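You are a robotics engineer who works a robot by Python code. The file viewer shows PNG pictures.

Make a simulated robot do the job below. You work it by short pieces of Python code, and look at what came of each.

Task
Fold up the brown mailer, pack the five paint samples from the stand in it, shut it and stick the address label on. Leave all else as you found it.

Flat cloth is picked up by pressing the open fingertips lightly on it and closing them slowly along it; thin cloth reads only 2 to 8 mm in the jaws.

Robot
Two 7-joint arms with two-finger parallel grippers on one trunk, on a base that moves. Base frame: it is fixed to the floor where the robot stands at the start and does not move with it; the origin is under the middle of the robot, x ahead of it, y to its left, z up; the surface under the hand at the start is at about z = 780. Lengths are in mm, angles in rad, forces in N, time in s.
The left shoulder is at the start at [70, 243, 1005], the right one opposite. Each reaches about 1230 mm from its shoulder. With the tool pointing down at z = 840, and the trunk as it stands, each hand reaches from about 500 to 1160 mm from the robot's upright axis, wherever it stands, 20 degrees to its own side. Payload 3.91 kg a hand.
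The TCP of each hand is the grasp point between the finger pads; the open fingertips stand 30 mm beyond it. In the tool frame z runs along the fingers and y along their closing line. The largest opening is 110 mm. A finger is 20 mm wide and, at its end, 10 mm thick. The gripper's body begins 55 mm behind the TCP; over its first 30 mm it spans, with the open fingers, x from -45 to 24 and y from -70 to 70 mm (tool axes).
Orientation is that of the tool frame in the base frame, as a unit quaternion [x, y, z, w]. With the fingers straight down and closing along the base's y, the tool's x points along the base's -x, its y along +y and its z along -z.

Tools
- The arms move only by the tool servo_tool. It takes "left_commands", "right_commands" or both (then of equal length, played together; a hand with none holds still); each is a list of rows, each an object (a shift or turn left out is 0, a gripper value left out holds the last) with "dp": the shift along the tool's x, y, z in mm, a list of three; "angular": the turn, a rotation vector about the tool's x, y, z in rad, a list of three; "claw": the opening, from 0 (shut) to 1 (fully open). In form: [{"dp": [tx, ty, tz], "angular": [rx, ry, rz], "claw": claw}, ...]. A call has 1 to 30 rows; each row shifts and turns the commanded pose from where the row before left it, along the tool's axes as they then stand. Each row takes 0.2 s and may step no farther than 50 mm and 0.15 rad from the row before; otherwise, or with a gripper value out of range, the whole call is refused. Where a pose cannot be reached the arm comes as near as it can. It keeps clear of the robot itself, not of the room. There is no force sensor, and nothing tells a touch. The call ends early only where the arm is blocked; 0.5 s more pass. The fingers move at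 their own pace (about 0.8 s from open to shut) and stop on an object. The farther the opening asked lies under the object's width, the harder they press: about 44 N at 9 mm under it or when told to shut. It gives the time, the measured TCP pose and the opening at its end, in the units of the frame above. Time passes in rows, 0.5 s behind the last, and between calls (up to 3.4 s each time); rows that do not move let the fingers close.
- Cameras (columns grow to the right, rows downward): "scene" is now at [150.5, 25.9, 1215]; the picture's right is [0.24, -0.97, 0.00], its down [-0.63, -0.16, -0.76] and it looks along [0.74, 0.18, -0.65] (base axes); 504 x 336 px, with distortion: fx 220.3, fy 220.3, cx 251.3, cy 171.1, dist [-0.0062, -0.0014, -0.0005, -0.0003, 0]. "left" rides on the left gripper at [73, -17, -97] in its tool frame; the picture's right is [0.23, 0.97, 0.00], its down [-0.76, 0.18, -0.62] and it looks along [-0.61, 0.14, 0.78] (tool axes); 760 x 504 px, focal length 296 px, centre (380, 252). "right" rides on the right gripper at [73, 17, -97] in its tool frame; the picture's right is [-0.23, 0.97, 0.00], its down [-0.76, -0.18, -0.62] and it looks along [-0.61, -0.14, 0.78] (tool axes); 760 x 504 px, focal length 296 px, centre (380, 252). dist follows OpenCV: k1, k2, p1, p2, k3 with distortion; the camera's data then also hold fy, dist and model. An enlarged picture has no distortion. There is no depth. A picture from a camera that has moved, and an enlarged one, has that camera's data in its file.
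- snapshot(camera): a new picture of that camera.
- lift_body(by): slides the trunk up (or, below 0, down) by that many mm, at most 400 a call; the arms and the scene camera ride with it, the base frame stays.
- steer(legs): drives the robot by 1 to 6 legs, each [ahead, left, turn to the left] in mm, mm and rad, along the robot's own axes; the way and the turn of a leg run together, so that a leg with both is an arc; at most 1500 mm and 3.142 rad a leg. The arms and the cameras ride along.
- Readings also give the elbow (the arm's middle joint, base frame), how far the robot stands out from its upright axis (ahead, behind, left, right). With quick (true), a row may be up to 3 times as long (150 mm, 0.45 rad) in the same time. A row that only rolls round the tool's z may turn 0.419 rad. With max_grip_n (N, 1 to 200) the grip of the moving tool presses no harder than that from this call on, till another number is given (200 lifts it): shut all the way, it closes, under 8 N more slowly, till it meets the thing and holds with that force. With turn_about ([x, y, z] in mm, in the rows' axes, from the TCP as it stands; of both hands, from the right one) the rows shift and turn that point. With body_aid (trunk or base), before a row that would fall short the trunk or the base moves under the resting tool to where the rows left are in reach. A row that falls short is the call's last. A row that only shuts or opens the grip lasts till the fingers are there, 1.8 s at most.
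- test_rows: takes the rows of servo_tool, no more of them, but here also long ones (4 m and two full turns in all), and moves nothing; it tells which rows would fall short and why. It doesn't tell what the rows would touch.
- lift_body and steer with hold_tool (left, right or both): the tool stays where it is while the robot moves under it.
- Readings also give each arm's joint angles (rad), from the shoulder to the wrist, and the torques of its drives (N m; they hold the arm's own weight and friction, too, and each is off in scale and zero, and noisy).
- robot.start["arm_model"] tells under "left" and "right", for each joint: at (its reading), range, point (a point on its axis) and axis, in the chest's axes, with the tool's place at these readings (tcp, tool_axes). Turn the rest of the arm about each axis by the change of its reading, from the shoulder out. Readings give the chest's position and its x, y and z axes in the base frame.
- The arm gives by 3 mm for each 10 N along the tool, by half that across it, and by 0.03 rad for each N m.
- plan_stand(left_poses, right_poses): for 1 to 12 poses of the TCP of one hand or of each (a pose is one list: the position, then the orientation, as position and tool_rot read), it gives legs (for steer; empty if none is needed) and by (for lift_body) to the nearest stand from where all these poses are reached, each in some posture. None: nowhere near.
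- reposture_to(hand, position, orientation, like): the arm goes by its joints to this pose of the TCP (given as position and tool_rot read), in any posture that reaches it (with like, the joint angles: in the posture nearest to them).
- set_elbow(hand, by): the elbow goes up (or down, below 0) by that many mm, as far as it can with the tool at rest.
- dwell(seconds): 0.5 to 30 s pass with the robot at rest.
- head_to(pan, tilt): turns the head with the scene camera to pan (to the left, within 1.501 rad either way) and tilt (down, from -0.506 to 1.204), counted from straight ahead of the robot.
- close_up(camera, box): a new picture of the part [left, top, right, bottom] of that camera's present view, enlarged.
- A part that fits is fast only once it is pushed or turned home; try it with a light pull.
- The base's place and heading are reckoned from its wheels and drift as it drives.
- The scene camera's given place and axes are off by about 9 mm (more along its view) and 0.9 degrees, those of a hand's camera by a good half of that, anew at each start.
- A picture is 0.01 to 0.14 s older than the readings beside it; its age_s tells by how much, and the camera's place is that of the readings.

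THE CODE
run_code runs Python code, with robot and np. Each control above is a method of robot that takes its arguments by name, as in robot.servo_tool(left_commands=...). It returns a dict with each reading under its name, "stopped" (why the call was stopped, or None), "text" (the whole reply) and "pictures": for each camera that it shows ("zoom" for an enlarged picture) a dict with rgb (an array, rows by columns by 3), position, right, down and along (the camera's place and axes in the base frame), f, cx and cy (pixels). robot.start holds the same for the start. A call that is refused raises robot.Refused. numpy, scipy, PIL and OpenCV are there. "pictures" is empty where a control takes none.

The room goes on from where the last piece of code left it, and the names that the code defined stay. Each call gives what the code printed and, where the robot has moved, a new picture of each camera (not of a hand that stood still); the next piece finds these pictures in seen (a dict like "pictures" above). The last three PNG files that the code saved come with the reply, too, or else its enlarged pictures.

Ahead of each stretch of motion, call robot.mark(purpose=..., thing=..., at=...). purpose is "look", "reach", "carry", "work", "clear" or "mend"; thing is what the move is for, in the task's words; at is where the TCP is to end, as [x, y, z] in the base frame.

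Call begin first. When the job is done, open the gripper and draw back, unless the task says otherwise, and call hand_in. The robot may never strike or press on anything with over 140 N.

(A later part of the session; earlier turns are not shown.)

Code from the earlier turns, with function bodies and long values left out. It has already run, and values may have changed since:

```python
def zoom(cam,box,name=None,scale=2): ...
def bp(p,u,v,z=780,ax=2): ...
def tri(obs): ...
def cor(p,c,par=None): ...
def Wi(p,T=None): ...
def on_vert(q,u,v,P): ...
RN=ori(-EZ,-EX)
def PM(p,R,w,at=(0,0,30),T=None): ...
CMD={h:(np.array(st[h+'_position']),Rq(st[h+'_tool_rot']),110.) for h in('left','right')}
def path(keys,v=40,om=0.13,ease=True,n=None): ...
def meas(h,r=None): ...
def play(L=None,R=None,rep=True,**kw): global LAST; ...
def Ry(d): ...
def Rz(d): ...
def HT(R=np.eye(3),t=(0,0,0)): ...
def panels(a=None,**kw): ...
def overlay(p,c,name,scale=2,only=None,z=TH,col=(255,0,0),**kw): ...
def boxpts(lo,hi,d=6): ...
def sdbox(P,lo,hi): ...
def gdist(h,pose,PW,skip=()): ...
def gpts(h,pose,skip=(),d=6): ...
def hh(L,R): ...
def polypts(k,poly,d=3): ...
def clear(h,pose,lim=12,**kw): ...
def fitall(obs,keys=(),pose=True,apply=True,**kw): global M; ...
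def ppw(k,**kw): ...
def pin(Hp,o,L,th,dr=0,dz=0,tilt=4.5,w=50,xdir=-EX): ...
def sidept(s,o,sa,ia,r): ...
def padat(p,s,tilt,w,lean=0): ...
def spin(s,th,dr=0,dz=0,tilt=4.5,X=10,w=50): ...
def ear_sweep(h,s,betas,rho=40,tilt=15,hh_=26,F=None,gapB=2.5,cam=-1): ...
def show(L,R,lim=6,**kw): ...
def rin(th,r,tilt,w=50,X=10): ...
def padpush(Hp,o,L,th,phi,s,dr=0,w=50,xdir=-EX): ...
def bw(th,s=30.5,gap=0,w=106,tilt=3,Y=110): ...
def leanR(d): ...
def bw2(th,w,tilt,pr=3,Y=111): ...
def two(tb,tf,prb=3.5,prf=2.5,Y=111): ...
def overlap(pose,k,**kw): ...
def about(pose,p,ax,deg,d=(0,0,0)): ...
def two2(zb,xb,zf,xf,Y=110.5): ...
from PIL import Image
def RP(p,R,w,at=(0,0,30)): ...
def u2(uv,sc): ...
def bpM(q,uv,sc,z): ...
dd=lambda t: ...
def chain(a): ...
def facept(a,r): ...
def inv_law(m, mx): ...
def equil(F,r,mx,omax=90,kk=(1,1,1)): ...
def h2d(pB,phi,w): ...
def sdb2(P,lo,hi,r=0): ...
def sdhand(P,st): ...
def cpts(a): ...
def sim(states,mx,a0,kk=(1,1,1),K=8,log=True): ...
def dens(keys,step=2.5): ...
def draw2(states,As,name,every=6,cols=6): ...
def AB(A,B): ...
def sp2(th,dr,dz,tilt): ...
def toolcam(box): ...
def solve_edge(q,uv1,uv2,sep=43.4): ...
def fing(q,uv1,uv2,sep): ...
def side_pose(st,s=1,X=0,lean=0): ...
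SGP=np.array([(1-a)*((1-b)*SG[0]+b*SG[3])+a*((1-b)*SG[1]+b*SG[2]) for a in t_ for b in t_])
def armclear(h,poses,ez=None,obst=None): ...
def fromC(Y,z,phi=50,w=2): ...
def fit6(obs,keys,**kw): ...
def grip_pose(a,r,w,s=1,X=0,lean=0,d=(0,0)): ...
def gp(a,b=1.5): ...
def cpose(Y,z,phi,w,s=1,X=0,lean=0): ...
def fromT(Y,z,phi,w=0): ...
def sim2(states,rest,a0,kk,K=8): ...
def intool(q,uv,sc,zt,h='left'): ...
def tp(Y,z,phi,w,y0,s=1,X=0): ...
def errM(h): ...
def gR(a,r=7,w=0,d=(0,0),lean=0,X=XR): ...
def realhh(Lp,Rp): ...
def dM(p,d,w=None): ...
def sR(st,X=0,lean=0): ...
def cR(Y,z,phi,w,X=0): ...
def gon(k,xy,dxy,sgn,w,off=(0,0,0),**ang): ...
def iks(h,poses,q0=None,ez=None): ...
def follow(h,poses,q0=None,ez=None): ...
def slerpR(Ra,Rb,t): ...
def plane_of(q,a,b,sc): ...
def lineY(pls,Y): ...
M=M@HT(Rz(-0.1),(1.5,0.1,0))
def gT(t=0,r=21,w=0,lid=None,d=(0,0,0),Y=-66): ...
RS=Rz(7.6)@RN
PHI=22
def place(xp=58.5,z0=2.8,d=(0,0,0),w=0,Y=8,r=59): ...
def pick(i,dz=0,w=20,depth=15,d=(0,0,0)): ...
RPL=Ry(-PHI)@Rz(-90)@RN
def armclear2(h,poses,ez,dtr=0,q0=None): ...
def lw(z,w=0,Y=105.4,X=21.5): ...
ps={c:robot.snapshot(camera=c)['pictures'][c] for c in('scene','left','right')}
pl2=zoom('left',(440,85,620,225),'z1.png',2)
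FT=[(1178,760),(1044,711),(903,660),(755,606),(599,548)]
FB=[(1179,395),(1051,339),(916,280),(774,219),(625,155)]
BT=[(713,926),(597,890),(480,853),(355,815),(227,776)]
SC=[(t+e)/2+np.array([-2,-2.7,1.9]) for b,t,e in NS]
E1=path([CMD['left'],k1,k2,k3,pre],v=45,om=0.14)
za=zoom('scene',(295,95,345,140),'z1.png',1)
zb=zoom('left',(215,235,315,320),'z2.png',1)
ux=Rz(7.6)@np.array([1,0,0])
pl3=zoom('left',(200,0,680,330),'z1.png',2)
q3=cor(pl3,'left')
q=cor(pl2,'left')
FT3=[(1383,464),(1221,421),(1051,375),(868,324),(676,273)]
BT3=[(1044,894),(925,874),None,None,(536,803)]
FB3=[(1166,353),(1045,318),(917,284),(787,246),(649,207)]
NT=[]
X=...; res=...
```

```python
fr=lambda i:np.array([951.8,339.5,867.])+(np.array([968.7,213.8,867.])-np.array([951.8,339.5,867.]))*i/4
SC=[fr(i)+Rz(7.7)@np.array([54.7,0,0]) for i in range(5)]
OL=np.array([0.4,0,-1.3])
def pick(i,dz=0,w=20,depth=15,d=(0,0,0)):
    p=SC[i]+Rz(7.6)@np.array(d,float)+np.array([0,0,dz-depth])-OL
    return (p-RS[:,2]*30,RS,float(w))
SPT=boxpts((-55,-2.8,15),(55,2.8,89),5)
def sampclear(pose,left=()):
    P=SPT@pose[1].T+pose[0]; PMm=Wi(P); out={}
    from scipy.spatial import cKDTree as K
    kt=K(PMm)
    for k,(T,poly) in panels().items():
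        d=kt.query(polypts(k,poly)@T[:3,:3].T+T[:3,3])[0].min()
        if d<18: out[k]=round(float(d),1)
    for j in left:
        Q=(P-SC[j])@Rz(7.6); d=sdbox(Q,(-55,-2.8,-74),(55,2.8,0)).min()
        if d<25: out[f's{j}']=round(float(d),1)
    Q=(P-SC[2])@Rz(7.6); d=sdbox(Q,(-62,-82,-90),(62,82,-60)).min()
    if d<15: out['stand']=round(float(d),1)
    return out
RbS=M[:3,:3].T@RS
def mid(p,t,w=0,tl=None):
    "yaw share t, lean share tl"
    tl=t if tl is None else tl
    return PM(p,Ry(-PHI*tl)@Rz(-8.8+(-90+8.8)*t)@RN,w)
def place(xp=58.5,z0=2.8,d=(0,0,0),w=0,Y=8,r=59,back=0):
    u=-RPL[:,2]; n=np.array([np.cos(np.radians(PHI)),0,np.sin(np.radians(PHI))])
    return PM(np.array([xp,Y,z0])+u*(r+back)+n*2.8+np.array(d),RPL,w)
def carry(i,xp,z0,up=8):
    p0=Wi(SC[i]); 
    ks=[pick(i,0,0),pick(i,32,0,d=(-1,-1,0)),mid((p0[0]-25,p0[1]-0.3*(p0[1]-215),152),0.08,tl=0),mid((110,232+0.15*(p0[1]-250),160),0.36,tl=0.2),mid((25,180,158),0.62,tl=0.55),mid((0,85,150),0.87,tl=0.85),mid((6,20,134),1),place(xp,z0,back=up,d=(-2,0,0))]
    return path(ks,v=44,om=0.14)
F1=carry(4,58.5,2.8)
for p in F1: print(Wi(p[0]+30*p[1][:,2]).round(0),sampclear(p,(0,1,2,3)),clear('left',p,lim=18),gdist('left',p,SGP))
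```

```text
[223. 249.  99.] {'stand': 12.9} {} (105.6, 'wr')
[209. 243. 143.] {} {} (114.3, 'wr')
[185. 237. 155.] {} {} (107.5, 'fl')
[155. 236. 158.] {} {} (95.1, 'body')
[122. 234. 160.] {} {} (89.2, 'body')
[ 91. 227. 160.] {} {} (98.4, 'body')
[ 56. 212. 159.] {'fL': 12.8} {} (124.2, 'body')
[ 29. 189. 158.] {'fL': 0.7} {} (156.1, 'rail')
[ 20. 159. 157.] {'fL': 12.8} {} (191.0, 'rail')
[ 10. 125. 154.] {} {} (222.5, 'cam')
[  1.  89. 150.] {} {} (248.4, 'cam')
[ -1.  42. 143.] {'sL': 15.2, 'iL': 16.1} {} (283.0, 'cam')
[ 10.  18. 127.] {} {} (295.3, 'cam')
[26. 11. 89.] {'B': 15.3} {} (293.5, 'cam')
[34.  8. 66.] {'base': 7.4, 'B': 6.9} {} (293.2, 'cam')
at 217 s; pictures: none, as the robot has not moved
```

```python
def carrykeys(i,xp,z0,up=8):
    p0=Wi(SC[i])
    return [pick(i,0,0),pick(i,32,0,d=(-1,-1,0)),mid((p0[0]-25,p0[1]-0.2*(p0[1]-225),154),0.06,tl=0),mid((100,240+0.12*(p0[1]-250),160),0.36,tl=0.2),mid((0,198,158),0.64,tl=0.55),mid((-12,92,152),0.88,tl=0.85),mid((3,20,136),1),place(xp,z0,back=up,d=(-2,0,0))]
def carry(i,xp,z0,up=8): return path(carrykeys(i,xp,z0,up),v=45,om=0.14)
for i in (4,0):
    F1=carry(i,58.5,2.8); ac=armclear2('left',F1,None)
    for p,a in zip(F1,ac): print(Wi(p[0]+30*p[1][:,2]).round(0),sampclear(p,range(i)),clear('left',p,lim=18),gdist('left',p,SGP),a[0],a[3][2])
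```

```text
[223. 249.  99.] {'stand': 12.6} {} (105.5, 'wr') 55 1257.0
[210. 246. 143.] {} {} (112.4, 'wr') 89 1281.0
[186. 244. 156.] {} {} (102.5, 'fl') 99 1291.0
[157. 243. 158.] {} {} (89.1, 'body') 102 1296.0
[125. 243. 160.] {} {} (80.9, 'body') 108 1301.0
[ 94. 239. 160.] {} {} (85.1, 'body') 120 1304.0
[ 57. 232. 160.] {} {} (103.4, 'rail') 141 1308.0
[ 20. 220. 159.] {} {} (130.0, 'rail') 168 1311.0
[  0. 199. 158.] {} {} (159.9, 'rail') 191 1312.0
[ -6. 165. 157.] {} {} (196.3, 'rail') 207 1314.0
[-10. 124. 155.] {} {} (232.2, 'cam') 221 1315.0
[-12.  83. 151.] {} {} (257.5, 'cam') 229 1315.0
[ -6.  35. 143.] {} {} (289.8, 'cam') 233 1312.0
[ 10.  17. 127.] {} {} (296.1, 'cam') 225 1304.0
[26. 10. 89.] {'B': 15.0} {} (293.6, 'cam') 204 1280.0
[34.  8. 66.] {'base': 7.4, 'B': 6.9} {} (293.2, 'cam') 193 1266.0
[242. 374.  98.] {'stand': 12.0} {} (30.3, 'cam') 41 1259.0
[232. 362. 137.] {} {} (22.8, 'cam') 73 1279.0
[212. 339. 155.] {} {} (23.2, 'cam') 84 1290.0
[185. 315. 158.] {} {} (40.7, 'cam') 81 1294.0
[150. 289. 159.] {} {} (45.6, 'fl') 86 1298.0
[115. 265. 160.] {} {} (58.1, 'body') 101 1301.0
[ 82. 246. 160.] {} {} (81.6, 'body') 122 1304.0
[ 45. 232. 160.] {} {} (107.6, 'rail') 147 1307.0
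[ 13. 217. 159.] {} {} (136.3, 'rail') 174 1309.0
[ -1. 192. 158.] {} {} (167.3, 'rail') 195 1310.0
[ -7. 157. 156.] {} {} (205.6, 'rail') 210 1312.0
[-11. 117. 154.] {} {} (236.3, 'cam') 222 1313.0
[-12.  78. 150.] {} {} (261.3, 'cam') 229 1313.0
[ -5.  32. 142.] {} {} (291.8, 'cam') 232 1309.0
[ 11.  17. 126.] {} {} (296.0, 'cam') 224 1301.0
[27. 10. 88.] {'B': 14.7} {} (293.6, 'cam') 203 1278.0
[34.  8. 66.] {'base': 7.4, 'B': 6.9} {} (293.2, 'cam') 193 1264.0
at 217 s; pictures: none, as the robot has not moved
```

```python
G=path([CMD['left'],pick(4,0,20)],v=22,n=3)+[pick(4,0,0)]
r=play(L=G)
assert 3<r['left_width']<8
pg=zoom('left',(230,0,630,330),'z2.png',1); Pg=meas('left')
F1=carry(4,58.5,2.8)
robot.mark(purpose='carry',thing='blue paint sample',at=[float(x) for x in place()[0]])
r=play(L=F1)
pl4=robot.snapshot(camera='left')['pictures']['left']
overlay(pl4,'left','o1.png',scale=2,only=('base','B','F','iR','iL'))
pz=zoom('scene',(262,160,362,250),'z1.png',2)
```

```text
left tipM [224.8 249.8  72.6] err(M) [ 1.5  0.1 -0.7] rot [ 0.2  0.4 -0.1] w 5.0 elbow [ 588.  430. 1246.] q [ 1.46  0.57 -1.83  1.29  1.56 -1.24  0.67]
right tipM [  62.  -134.8  465. ] err(M) [2.9 0.7 1.6] rot [ 0.1 -0.   0.1] w 30.3 elbow [ 678. -668. 1549.] q [ 2.24  0.75 -2.13  1.95 -1.5   1.12 -0.52]
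left tipM [33.7  8.1 66.2] err(M) [-0.3  0.   0.2] rot [ 0.1  0.1 -0.1] w 5.0 elbow [ 657.  334. 1266.] q [ 1.52  0.36 -2.    1.8   0.99 -1.18  0.17]
right tipM [  61.2 -136.7  463.9] err(M) [ 2.  -1.3  0.4] rot [ 0.  -0.2  0.1] w 30.3 elbow [ 678. -670. 1548.] q [ 2.23  0.75 -2.12  1.95 -1.5   1.13 -0.52]
at 223 s; pictures: scene, left, z2.png, o1.png, z1.png
```

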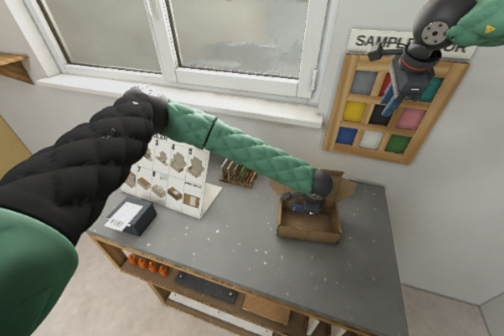

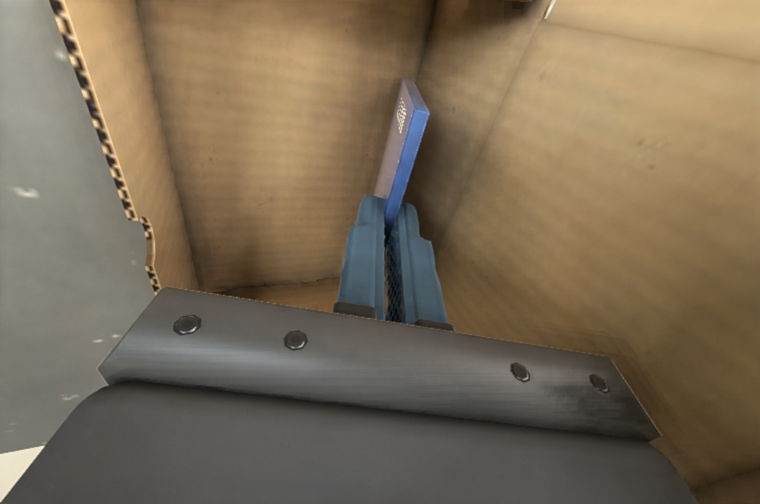

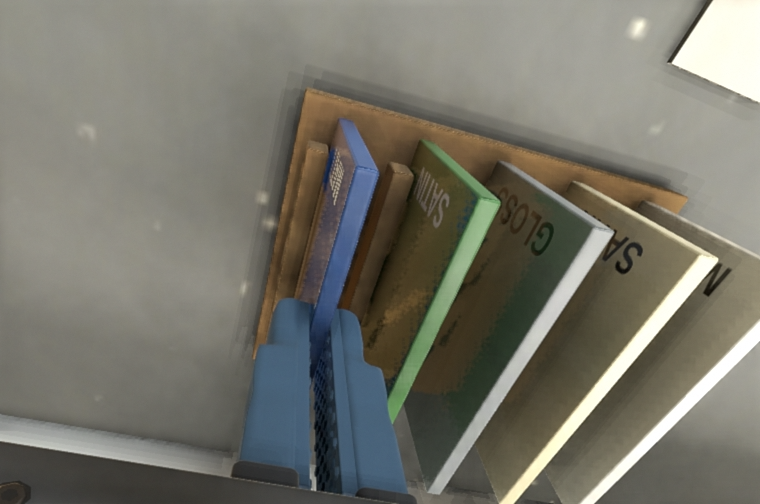

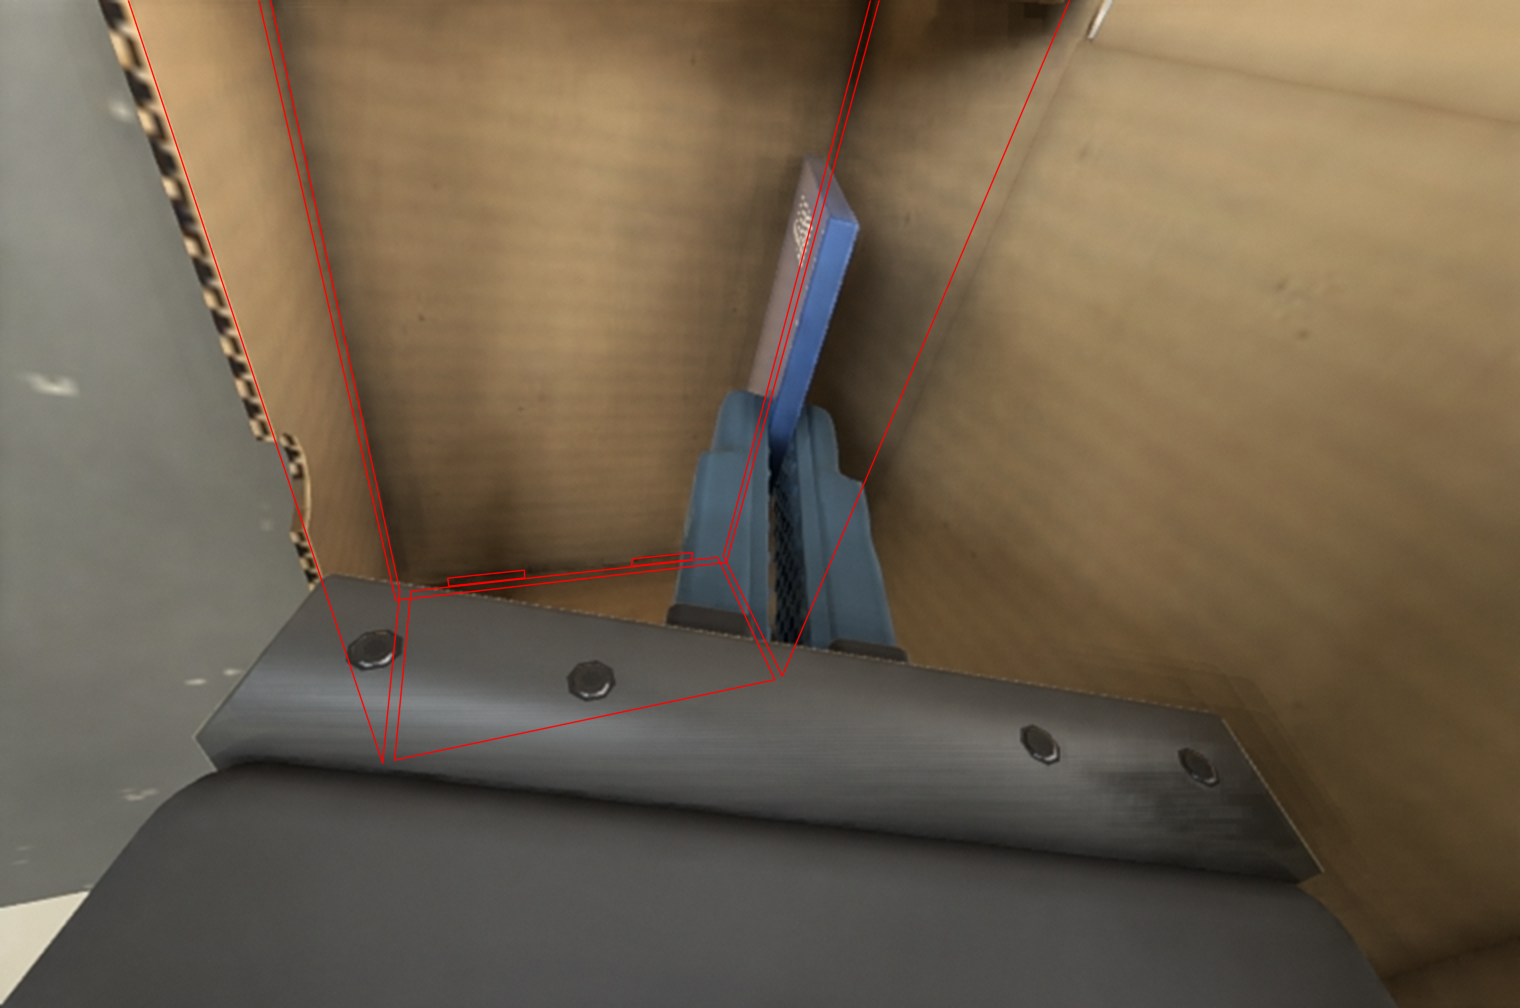

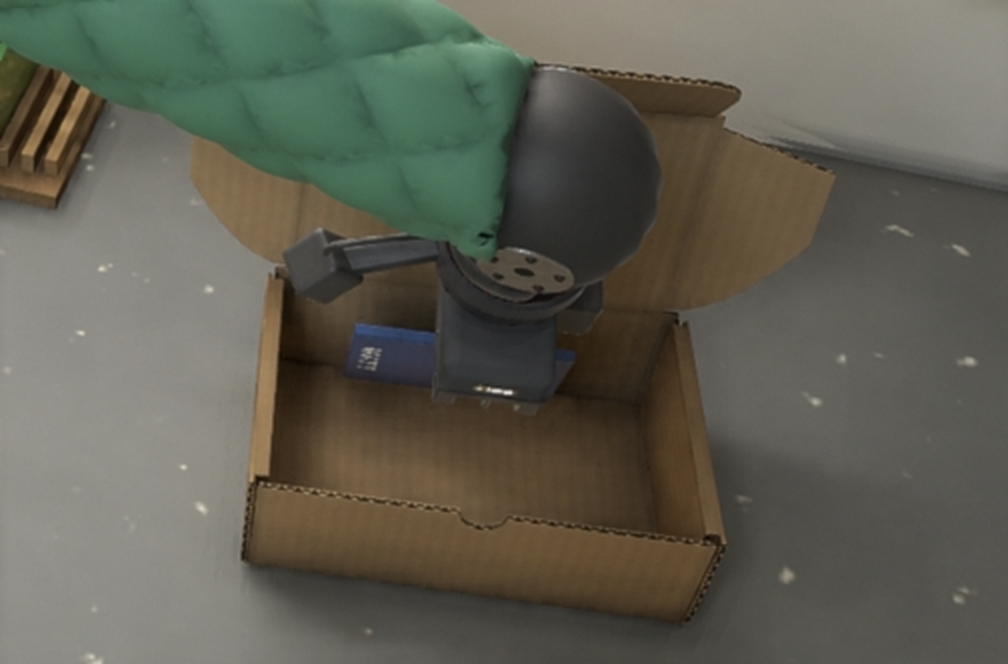

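```python
def laydown(xp,z0,r=59.6):
    p=place(xp,z0,r=r)
    return [p,dM(p,(0,0,0),60),dM(p,(-5,0,-10),60),dM(p,(-11,0,-22),60),dM(p,(-19,0,-33),60),dM(p,(-26,0,-35.5),60),dM(p,(-30.5,0,-36),60)]
H1=laydown(58.5,4.0)
r=play(L=H1)
pz=zoom('scene',(262,160,362,250),'z1.png',2)
```

```text
left tipM [ 8.6  9.9 23.7] err(M) [ 0.4  1.8 -0.5] rot [ 0.2  0.2 -0.1] w 60.0 elbow [ 659.  330. 1243.] q [ 1.48  0.35 -2.04  1.8   0.92 -1.17  0.23]
right tipM [  62.4 -135.3  464.2] err(M) [3.2 0.2 0.7] rot [ 0.1 -0.3  0.2] w 30.3 elbow [ 681. -668. 1550.] q [ 2.23  0.75 -2.12  1.95 -1.51  1.13 -0.52]
at 226 s; pictures: scene, left, z1.png
```

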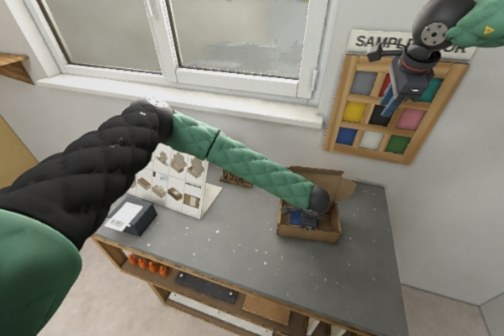

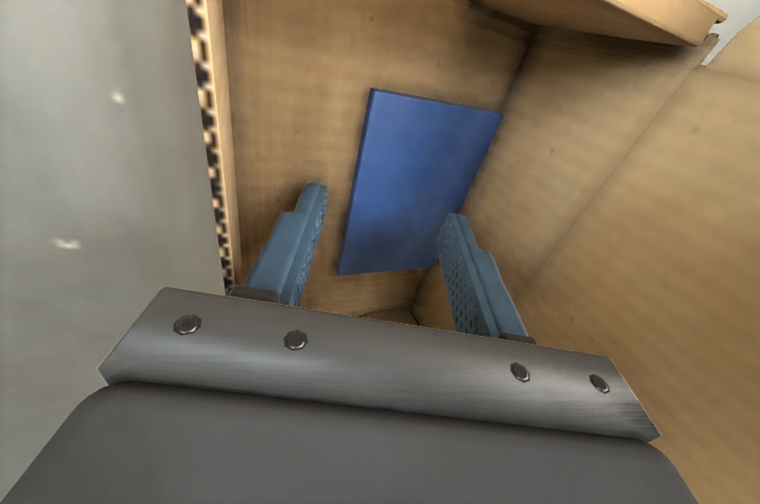

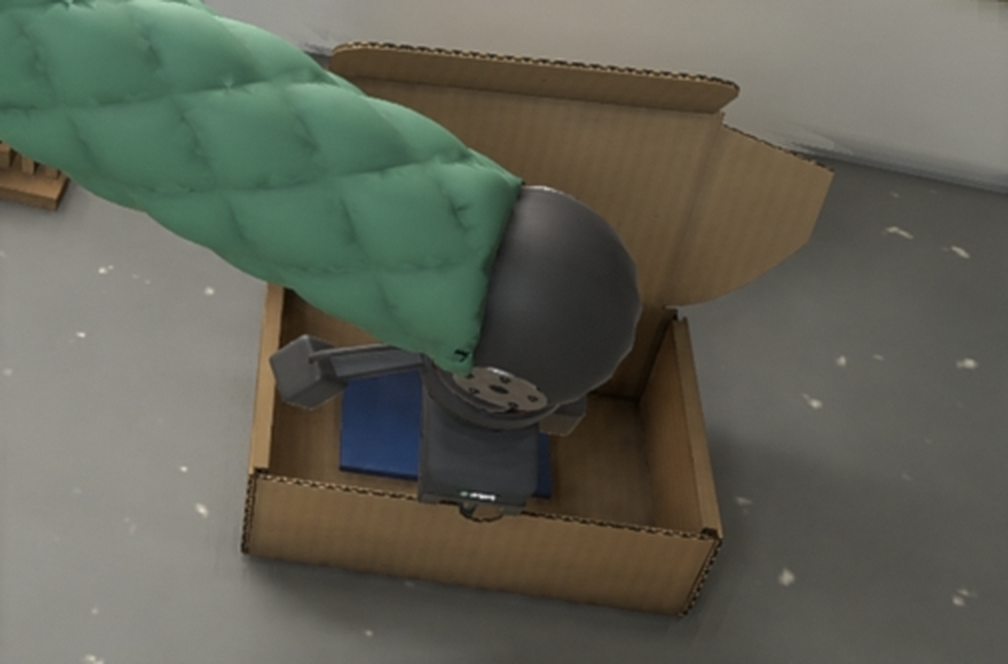

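```python
pl5=seen['left']
def boxfit_scene(pz,sc,FLb,FRb,FLt,FRt,extra=(),apply=True,keys=()):
    obs=[(pz,'scene','base',(-68,109.7,0),FLb,sc),(pz,'scene','base',(-68,-109.7,0),FRb,sc),(pz,'scene','oL',(-68,176.5,0),FLt,sc),(pz,'scene','oR',(-68,-176.5,0),FRt,sc)]+list(extra)
    fitall(obs,keys=keys,apply=apply)
boxfit_scene(pz,2,(241,553),(688,616),(248,475),(721,540),apply=False)
overlay(pl5,'left','o1.png',scale=2,only=('base','B','F','iR','iL','sL'))
q=cor(pl5,'left')
for z in (8.4,10): print([bpM(q,uv,1,z).round(1) for uv in [(374,89),(502,113),(339,275)]])
```

```text
shift [ 5.15 -0.4   0.12] {} res [-0.7  0.8 -1.2  0.9  0.5 -0.9  2.3 -1.1]
M [878.6 -81.5] 16.41
[array([-4.7, 61.6,  8.4]), array([68.4, 61.5,  8.4]), array([ -3.4, -47.8,   8.4])]
[array([-5.4, 61.9, 10. ]), array([66.8, 61.8, 10. ]), array([ -4.1, -46.2,  10. ])]
at 226 s; pictures: o1.png
```

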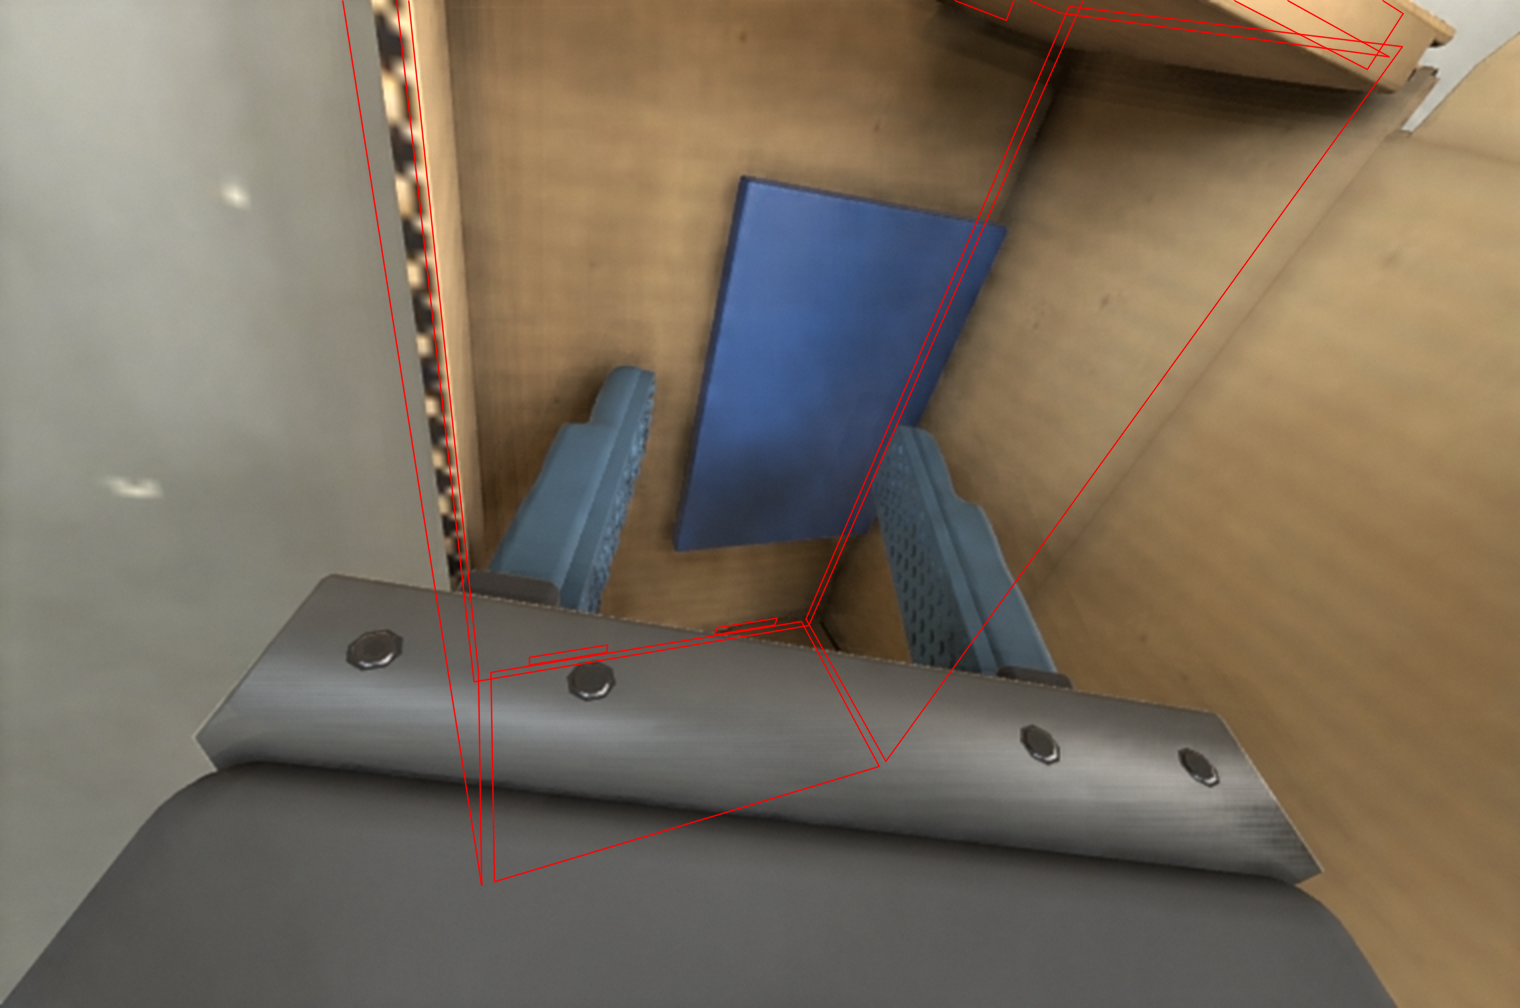

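```python
M=M@HT(Rz(0.1),(5.0,-0.4,0))
def laydown(xp,z0,r=59.6):
    p=place(xp,z0,r=r)
    return [p,dM(p,(0,0,0),60),dM(p,(-12,0,-9),60),dM(p,(-19.5,0,-21),60),dM(p,(-24.5,0,-33),60),dM(p,(-30,0,-35.5),60)]
def fetchkeys(i):
    p0=Wi(SC[i]); c=Wi(CMD['left'][0]+30*CMD['left'][1][:,2]); yb=p0[1]
    return [CMD['left'],mid((c[0]-2,c[1]+4,c[2]+40),1,54),mid((0,55,112),0.93,42),mid((12,165,122),0.66,32,tl=0.6),mid((105,222+0.1*(yb-250),130),0.36,24,tl=0.25),
            mid((p0[0]-25,yb-0.2*(yb-225),128),0.07,20,tl=0),pick(i,24,20),pick(i,0,20)]
def fetch(i): return path(fetchkeys(i),v=45,om=0.14)
def stackclear(p,left):
    P=gpts('left',p,skip=('wr','fl','cam')); return {j:round(float(sdbox((P-SC[j])@Rz(7.6),(-55,-2.8,-74),(55,2.8,0)).min()),1) for j in left if sdbox((P-SC[j])@Rz(7.6),(-55,-2.8,-74),(55,2.8,0)).min()<20}
Fe=fetch(3); ac=armclear2('left',Fe,None)
for p,a in zip(Fe,ac): print(Wi(p[0]+30*p[1][:,2]).round(0),round(p[2]),stackclear(p,range(4)),clear('left',p,lim=14),gdist('left',p,SGP),a[0],a[3][2])
```

```text
[ 2. 10. 52.] 56 {} {} (298.1, 'cam') 195 1257.0
[-0. 28. 92.] 48 {} {} (286.2, 'cam') 208 1281.0
[  0.  63. 114.] 41 {} {} (259.4, 'cam') 209 1293.0
[  3. 102. 118.] 38 {} {} (231.7, 'cam') 200 1292.0
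[  7. 142. 120.] 34 {} {} (204.9, 'cam') 187 1291.0
[ 16. 174. 123.] 31 {} {} (173.2, 'body') 171 1290.0
[ 40. 196. 126.] 29 {} {} (142.7, 'body') 148 1290.0
[ 74. 211. 129.] 26 {} {} (117.4, 'body') 122 1288.0
[107. 226. 130.] 24 {} {} (96.3, 'body') 99 1285.0
[139. 242. 130.] 23 {} {} (83.1, 'wr') 83 1282.0
[170. 257. 129.] 21 {} {} (79.9, 'wr') 73 1278.0
[200. 270. 128.] 20 {} {} (87.2, 'wr') 69 1273.0
[224. 281.  94.] 20 {2: 11.1, 3: 9.8} {} (89.4, 'cam') 42 1253.0
[224. 281.  73.] 20 {2: 8.9, 3: 7.1} {} (89.5, 'wr') 26 1243.0
at 226 s; pictures: none, as the robot has not moved
```

```python
def fetchkeys(i):
    p0=Wi(SC[i]); c=Wi(CMD['left'][0]+30*CMD['left'][1][:,2]); yb=p0[1]
    return [CMD['left'],mid((c[0]-2,c[1]+4,c[2]+40),1,54),mid((0,55,112),0.93,42),mid((12,165,122),0.66,32,tl=0.6),mid((105,222+0.1*(yb-250),132),0.36,24,tl=0.25),
            mid((p0[0]-22,yb-0.12*(yb-225),136),0.06,20,tl=0),pick(i,32,20),pick(i,0,20)]
NAMES=['white','cream','grey','green','blue']
def grab(i):
    robot.mark(purpose='reach',thing=NAMES[i]+' paint sample',at=[float(x) for x in pick(i)[0]])
    r=play(L=fetch(i)+[pick(i,0,0)]); assert 3<r['left_width']<8
    return r
def pack(i,xp,z0):
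    P,Rm,w=meas('left'); rr=74-(SC[i][2]-(P[2]-30)); print('tips to bottom edge',round(rr,1))
    robot.mark(purpose='carry',thing=NAMES[i]+' paint sample',at=[float(x) for x in place(xp,z0)[0]])
    ks=carrykeys(i,xp,z0,up=0); ks[-1]=place(xp,z0,r=rr); ks.insert(-1,place(xp,z0,r=rr,back=22,d=(-2,0,0)))
    L=path(ks,v=45,om=0.14)
    return play(L=L+laydown(xp,z0,rr)[1:])
grab(3)
r=pack(3,58.5,2.8+5.5+0.8)
pz=zoom('scene',(262,160,362,250),'z1.png',2)
```

```text
left tipM [223.3 280.1  70.3] err(M) [-0.3 -0.9 -3. ] rot [ 0.1  0.3 -0. ] w 5.3 elbow [ 574.  442. 1249.] q [ 1.46  0.61 -1.83  1.3   1.57 -1.23  0.63]
right tipM [  56.9 -134.   464.8] err(M) [3.  1.4 1.4] rot [-0.4 -0.1  0.2] w 30.3 elbow [ 681. -666. 1551.] q [ 2.24  0.74 -2.13  1.95 -1.5   1.13 -0.52]
tips to bottom edge 57.3
left tipM [ 9.7  7.9 27.4] err(M) [ 0.1 -0.  -0.3] rot [-0.1  0.2  0. ] w 59.5 elbow [ 655.  331. 1240.] q [ 1.48  0.35 -2.02  1.8   0.93 -1.18  0.21]
right tipM [  55.5 -134.8  463.7] err(M) [1.6 0.5 0.3] rot [-0.4 -0.1  0.2] w 30.3 elbow [ 679. -665. 1551.] q [ 2.24  0.74 -2.12  1.94 -1.5   1.13 -0.53]
at 237 s; pictures: scene, left, z1.png
```

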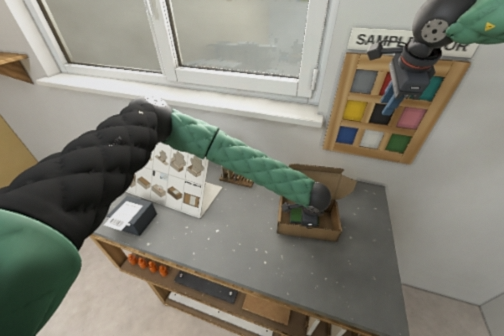

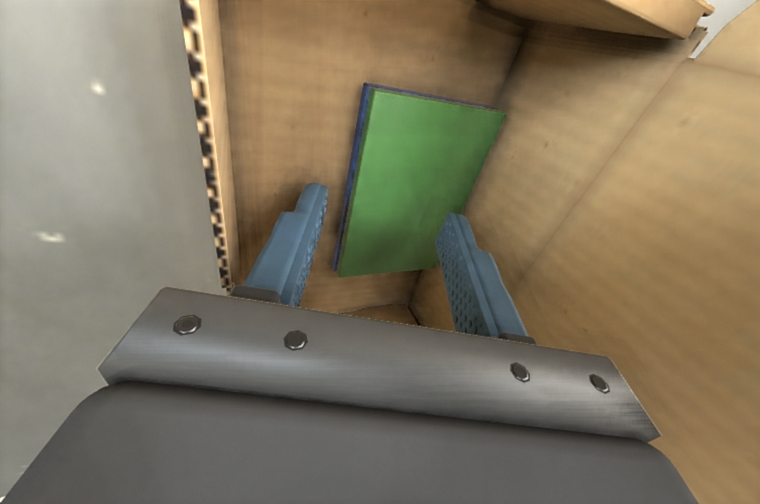

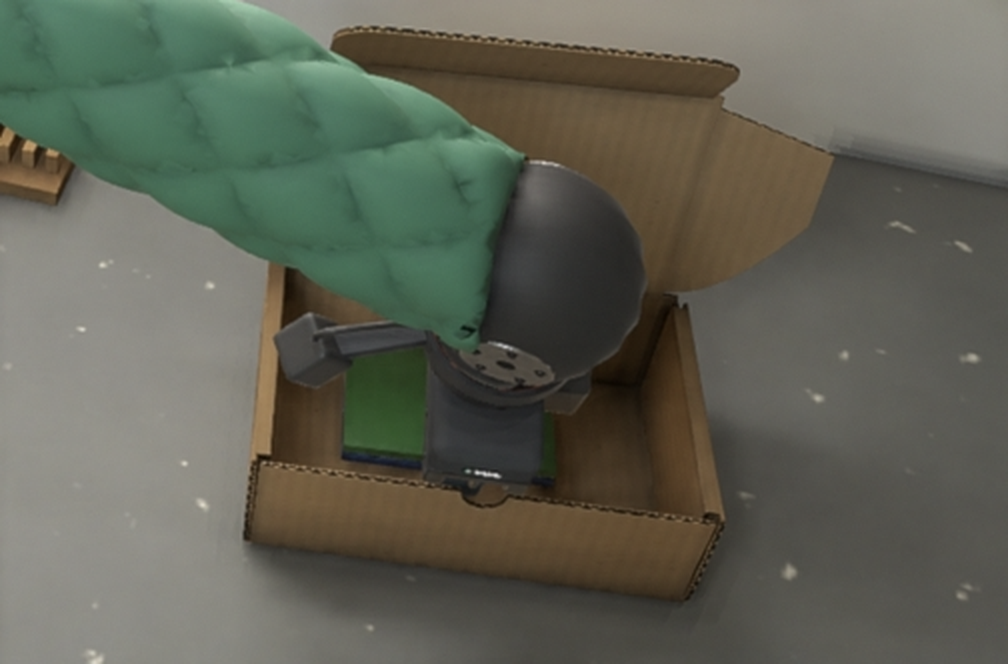

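```python
boxfit_scene(pz,2,(244,540),(689,600),(251,460),(724,521),apply=False)
def leftfit(pl_,Flines,Bpts,zs):
    q=cor(pl_,'left')
    print('front rim outer edge',[bpM(q,uv,1,69.4).round(1) for uv in Flines]); print('sample corners',[bpM(q,uv,1,zs).round(1) for uv in Bpts])
leftfit(pl5,[(186,2),(222,280)],[(374,89),(502,113),(339,275)],8.3)
leftfit(seen['left'],[(180,2),(220,280)],[(374,89),(505,112),(339,276)],13.8)
```

```text
shift [ 5.69 -0.02  0.45] {} res [-0.9  0.5 -0.7  0.4  0.4 -0.6  1.9 -0.5]
M [883.5 -80.4] 16.51
front rim outer edge [array([-69. ,  80.7,  69.4]), array([-69.4,  18.7,  69.4])]
sample corners [array([-9.6, 62. ,  8.3]), array([63.6, 61.8,  8.3]), array([ -8.5, -47.5,   8.3])]
front rim outer edge [array([-64.1,  80.6,  69.4]), array([-64.2,  15.7,  69.4])]
sample corners [array([-4.6, 62.6, 13.8]), array([68.9, 63.1, 13.8]), array([ -3.3, -46. ,  13.8])]
at 237 s; pictures: none, as the robot has not moved
```

```python
M=M@HT(Rz(0.2),(5.2,0.2,0))
def laydown(xp,z0,r=59.6):
    p=place(xp,z0,r=r)
    return [p,dM(p,(0,0,0),60),dM(p,(-14,0,-8),60),dM(p,(-23,0,-19),60),dM(p,(-28,0,-30),60),dM(p,(-31,0,-33),60)]
Fe=fetch(2); ac=armclear2('left',Fe,None)
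print([(gdist('left',p,SGP)[0],a[0]) for p,a in zip(Fe,ac)][-7:], [clear('left',p,lim=14) for p in Fe if clear('left',p,lim=14)])
Fc=carry(2,58.5,14); print([sampclear(p,range(2)) for p in Fc])
grab(2)
pz2=zoom('scene',(170,100,290,200),'z2.png',2)
r=pack(2,58.5,2.8+11+0.8)
pz=zoom('scene',(262,160,362,250),'z1.png',2)
```

```text
[(102.6, 106), (82.7, 87), (70.2, 73), (65.3, 68), (57.9, 67), (60.8, 38), (64.7, 22)] []
[{'stand': 14.0}, {}, {}, {}, {}, {}, {}, {}, {}, {}, {}, {'sL': 17.9}, {}, {'B': 17.4}, {'B': 7.2}]
left tipM [224.6 311.2  72.2] err(M) [ 0.1 -0.2 -1.1] rot [ 0.2  0.2 -0.3] w 5.1 elbow [ 560.  454. 1243.] q [ 1.44  0.64 -1.8   1.28  1.55 -1.24  0.59]
right tipM [  51.6 -134.6  464.9] err(M) [3.4 1.1 1.5] rot [-0.4 -0.1  0.3] w 30.3 elbow [ 679. -669. 1553.] q [ 2.24  0.74 -2.13  1.95 -1.5   1.13 -0.52]
tips to bottom edge 59.2
left tipM [ 8.3  7.1 36.7] err(M) [ 0.5 -0.9 -0.8] rot [ 0.1  0.2 -0.1] w 60.0 elbow [ 655.  334. 1237.] q [ 1.47  0.36 -1.99  1.8   0.94 -1.2   0.19]
right tipM [  50.3 -135.2  463.9] err(M) [2.1 0.5 0.5] rot [-0.3  0.   0.2] w 30.3 elbow [ 679. -665. 1550.] q [ 2.24  0.74 -2.12  1.94 -1.5   1.13 -0.53]
at 247 s; pictures: scene, left, z2.png, z1.png
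```

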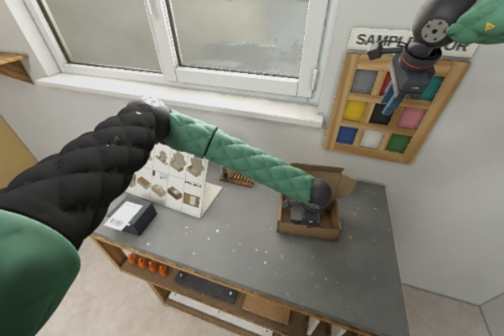

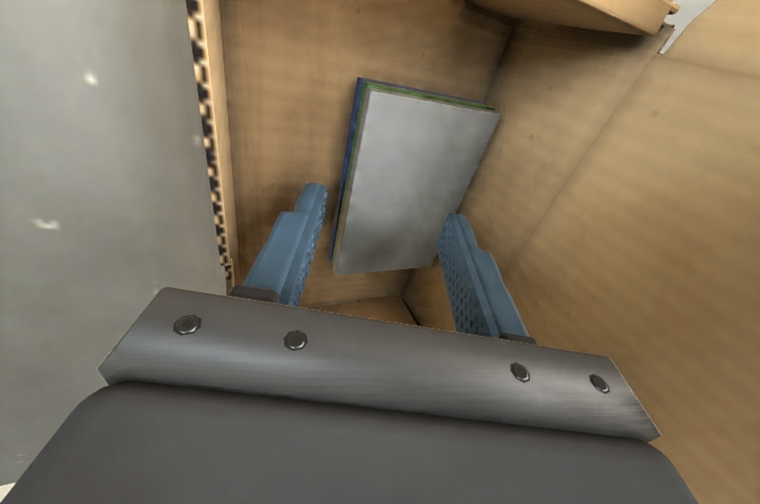

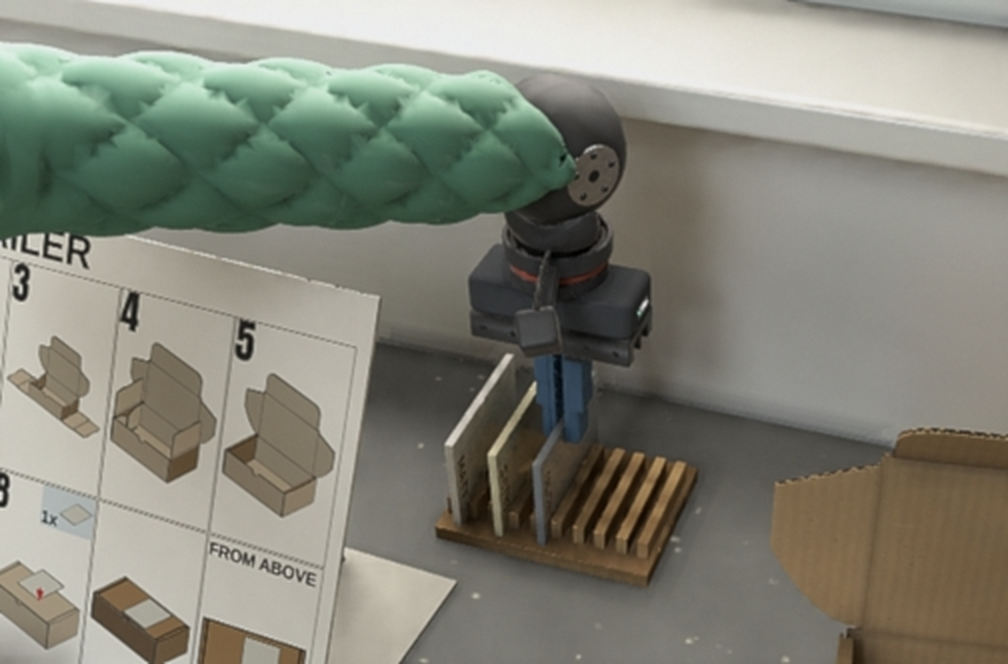

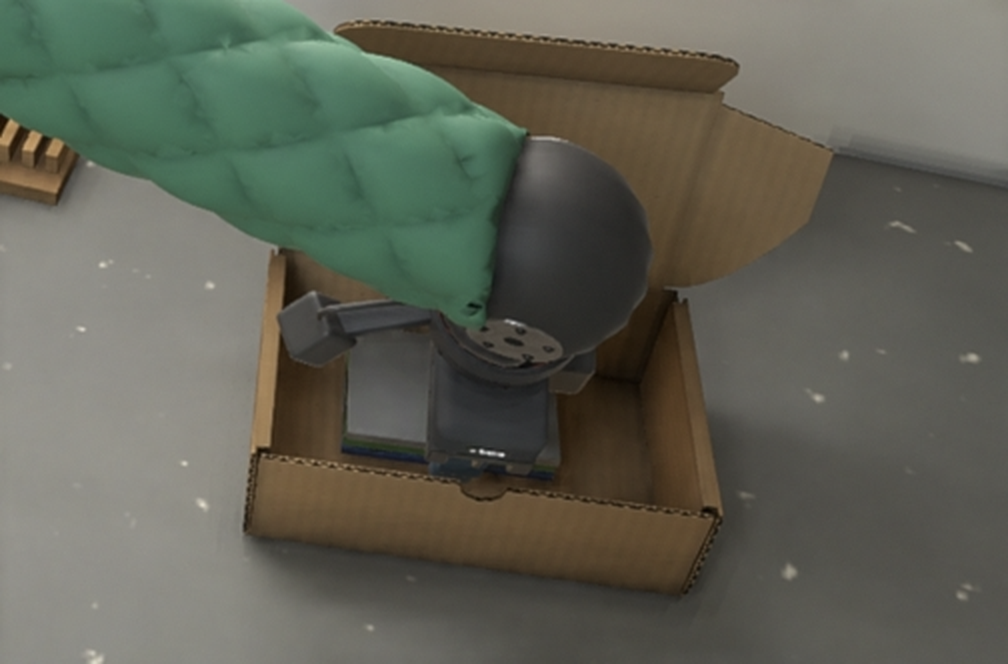

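```python
boxfit_scene(pz,2,(243,534),(686,596),(251,454),(722,517),apply=False)
leftfit(seen['left'],[(186,2),(221,280)],[(371,91),(501,113),(335,275)],19.3)
M=M@HT(Rz(0.1),(3.2,0.3,0))
def carrykeys(i,xp,z0,up=8):
    p0=Wi(SC[i]); yb=p0[1]; sh=max(0,yb-300)
    return [pick(i,0,0),pick(i,32,0,d=(-1,-1,0)),mid((p0[0]-18+0.1*sh,yb-0.2*(yb-225)-0.3*sh,150),0.06,tl=0),mid((100+0.3*sh,240+0.08*(yb-250),160),0.36,tl=0.2),mid((0,198,158),0.64,tl=0.55),mid((-12,92,152),0.88,tl=0.85),mid((3,20,136),1),place(xp,z0,back=up,d=(-2,0,0))]
def fetchkeys(i):
    p0=Wi(SC[i]); c=Wi(CMD['left'][0]+30*CMD['left'][1][:,2]); yb=p0[1]; sh=max(0,yb-300)
    return [CMD['left'],mid((c[0]-2,c[1]+4,c[2]+36),1,54),mid((0,55,112),0.93,42),mid((12,165,122),0.66,32,tl=0.6),mid((105+0.3*sh,222+0.1*(yb-250),130),0.34,24,tl=0.25),
            mid((p0[0]-16,yb-0.12*(yb-225),130),0.04,20,tl=0),pick(i,30,20),pick(i,0,20)]
for i in (1,0):
    Fe=fetch(i); ac=armclear2('left',Fe,None)
    print([(gdist('left',p,SGP),a[0]) for p,a in zip(Fe,ac)][-8:], [clear('left',p,lim=14) for p in Fe if clear('left',p,lim=14)],[stackclear(p,range(i+1)) for p in Fe][-4:])
    Fc=carry(i,58.5,20); print([sampclear(p,range(i)) for p in Fc]); print([gdist('left',p,SGP) for p in Fc][:8])
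```

```text
shift [ 3.38  0.05 -0.1 ] {} res [-0.9  0.5 -0.2  0.4 -0.1 -0.6  1.8 -0.6]
M [888.4 -78.8] 16.71
front rim outer edge [array([-64.4,  77.9,  69.4]), array([-65.2,   3.4,  69.4])]
sample corners [array([-3.8, 58.8, 19.3]), array([71.6, 59.3, 19.3]), array([ -4.4, -51.6,  19.3])]
[((134.0, 'body'), 135), ((110.1, 'body'), 109), ((86.7, 'wr'), 86), ((67.1, 'wr'), 68), ((51.6, 'cam'), 59), ((36.6, 'cam'), 63), ((37.3, 'cam'), 36), ((43.4, 'cam'), 19)] [] [{}, {}, {0: 11.3, 1: 10.0}, {0: 8.9, 1: 7.1}]
[{'stand': 14.1}, {}, {}, {}, {}, {}, {}, {}, {}, {}, {}, {}, {}, {}, {'B': 7.3}]
[(37.0, 'cam'), (46.1, 'cam'), (60.8, 'cam'), (70.3, 'cam'), (72.4, 'fl'), (81.5, 'body'), (103.0, 'body'), (132.7, 'rail')]
[((116.6, 'body'), 115), ((93.3, 'wr'), 92), ((71.9, 'wr'), 73), ((53.9, 'cam'), 59), ((23.7, 'cam'), 58), ((20.6, 'cam'), 63), ((30.8, 'cam'), 34), ((37.9, 'cam'), 18)] [] [{}, {}, {0: 9.5}, {0: 7.1}]
[{'stand': 13.3}, {}, {}, {}, {}, {}, {}, {}, {}, {}, {}, {}, {'sL': 17.8}, {}, {'B': 17.9}, {'B': 7.3}]
[(30.0, 'cam'), (31.2, 'cam'), (47.4, 'cam'), (54.9, 'cam'), (70.5, 'cam'), (75.5, 'fl'), (87.1, 'body'), (111.7, 'rail')]
at 247 s; pictures: none, as the robot has not moved
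```

```python
X,res=tri([(cor(ps['left'],'left'),666.5,336.5),(cor(pz2,'scene'),*u2((381,296),2))]); print(X.round(1),res)
assert np.linalg.norm(X-np.array([875,317,1041]))<15
grab(1)
pl6=robot.snapshot(camera='left')['pictures']['left']; Image.fromarray(pl6['rgb']).save('z2.png')
r=pack(1,58.5,20.8)
pz=zoom('scene',(262,160,362,250),'z1.png',2)
```

```text
[ 871.1  314.4 1044.2] [np.float64(0.5339236381249302), np.float64(0.533923638124929)]
left tipM [228.9 341.3  71.3] err(M) [ 1.9 -0.8 -2. ] rot [ 0.2  0.1 -0. ] w 4.9 elbow [ 551.  466. 1239.] q [ 1.43  0.67 -1.78  1.26  1.55 -1.25  0.54]
right tipM [  47.5 -134.5  464.5] err(M) [2.7 1.6 1. ] rot [-0.5 -0.1  0.2] w 30.3 elbow [ 679. -665. 1553.] q [ 2.24  0.74 -2.13  1.95 -1.5   1.13 -0.52]
tips to bottom edge 58.3
left tipM [ 9.   6.5 40.8] err(M) [ 0.8 -1.6 -2. ] rot [ 0.4  0.2 -0.2] w 60.1 elbow [ 651.  332. 1236.] q [ 1.47  0.36 -1.98  1.8   0.94 -1.21  0.18]
right tipM [  46.7 -135.1  463.7] err(M) [1.8 1.  0.3] rot [-0.2 -0.1  0. ] w 30.3 elbow [ 680. -665. 1551.] q [ 2.24  0.74 -2.12  1.94 -1.5   1.13 -0.53]
at 256 s; pictures: scene, left, z2.png, z1.png
```

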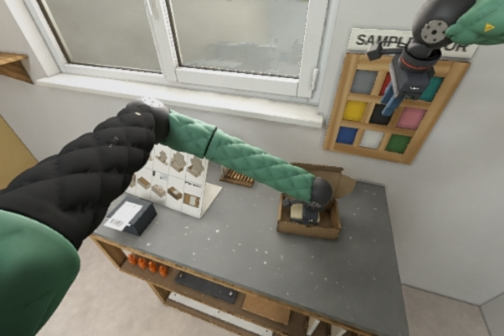

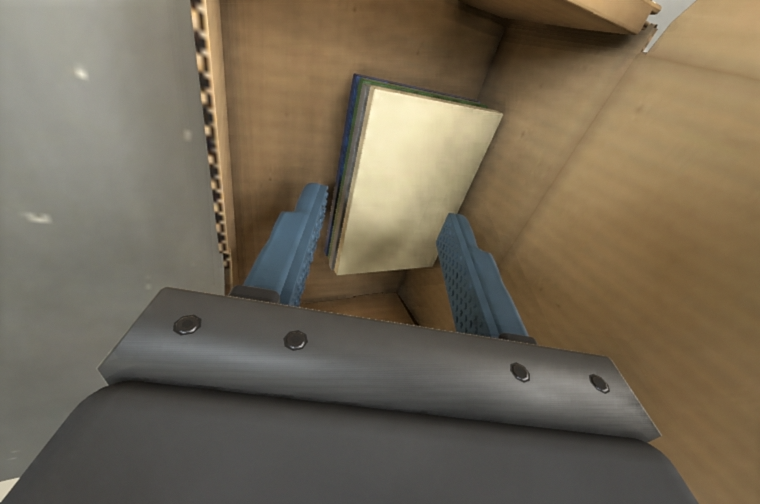

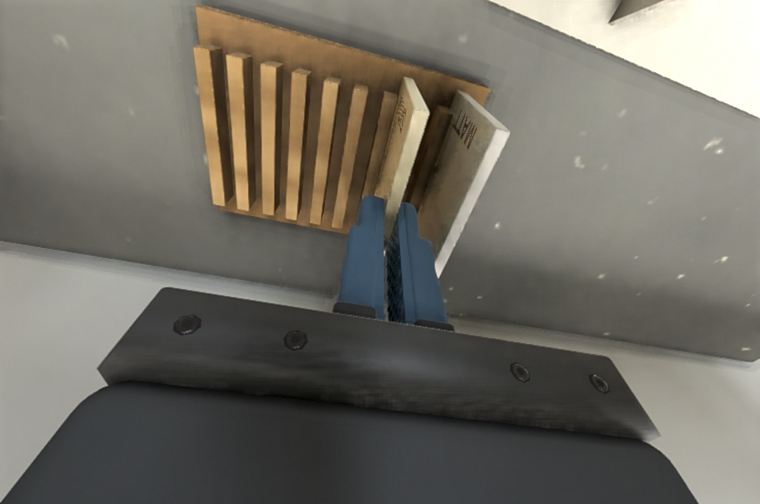

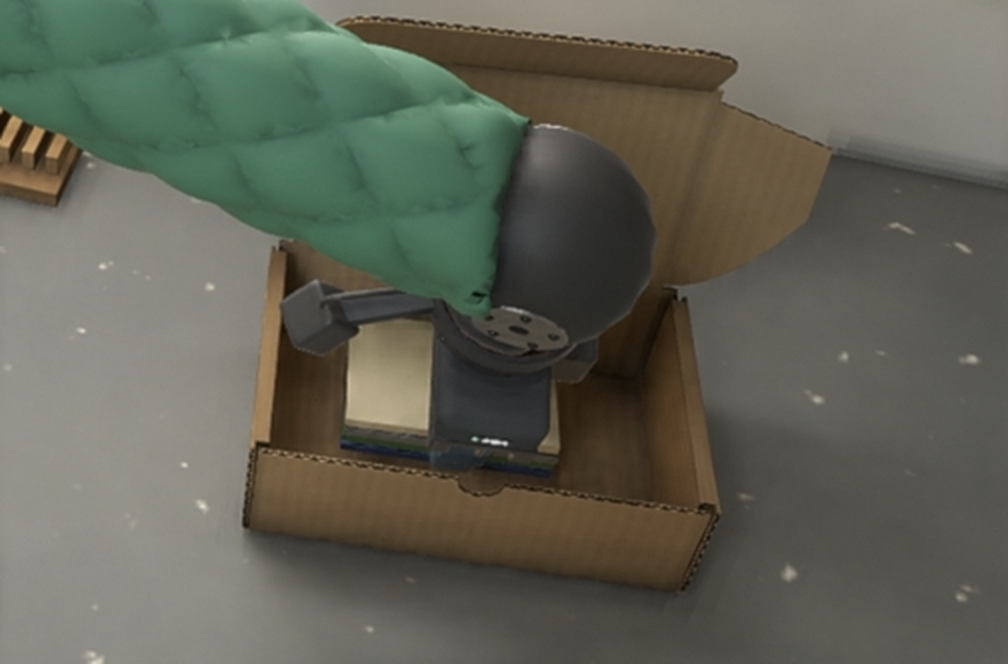

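```python
boxfit_scene(pz,2,(242,528),(682,592),(250,447),(719,513),apply=False)
leftfit(seen['left'],[(190,2),(222,270)],[(374,87),(504,112),(335,275)],26)
M=M@HT(Rz(-0.25),(3.2,0.6,0))
Fe=fetch(0); ac=armclear2('left',Fe,None)
cl=[(gdist('left',p,SGP)[0],a[0]) for p,a in zip(Fe,ac)]; print(cl[-7:]); assert min(c[0] for c in cl)>15 and min(c[1] for c in cl)>8
grab(0)
pz2=zoom('scene',(170,100,290,200),'z2.png',2)
r=pack(0,58.5,26.6)
pz=zoom('scene',(262,160,362,250),'z1.png',2)
```

```text
shift [ 4.04  0.21 -0.64] {} res [-1.   0.2  0.2  0.4 -0.3 -0.3  1.5 -0.6]
M [891.4 -77.6] 16.81
front rim outer edge [array([-64.2,  79.3,  69.4]), array([-65. ,   5.7,  69.4])]
sample corners [array([-3.7, 62.7, 26. ]), array([71.2, 62.2, 26. ]), array([ -5.6, -47. ,  26. ])]
[(93.2, 90), (72.9, 72), (52.7, 59), (22.8, 58), (20.7, 62), (30.8, 34), (37.9, 17)]
left tipM [227.8 372.7  71.8] err(M) [ 0.5 -1.  -1.5] rot [ 0.2 -0.1 -0. ] w 5.1 elbow [ 538.  478. 1235.] q [ 1.43  0.7  -1.77  1.25  1.54 -1.25  0.5 ]
right tipM [  44.1 -133.2  463.7] err(M) [1.9 3.3 0.3] rot [-0.4 -0.1  0.2] w 30.3 elbow [ 681. -667. 1551.] q [ 2.24  0.74 -2.12  1.95 -1.5   1.13 -0.52]
tips to bottom edge 58.8
left tipM [ 9.   7.4 48.7] err(M) [ 0.9 -0.8 -0.5] rot [0.2 0.1 0.2] w 59.7 elbow [ 649.  340. 1236.] q [ 1.46  0.37 -1.96  1.8   0.94 -1.22  0.16]
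right tipM [  44.  -135.6  464.4] err(M) [1.8 0.9 1. ] rot [-0.3  0.   0.2] w 30.3 elbow [ 680. -668. 1549.] q [ 2.24  0.74 -2.12  1.94 -1.5   1.13 -0.52]
at 268 s; pictures: scene, left, z2.png, z1.png
```

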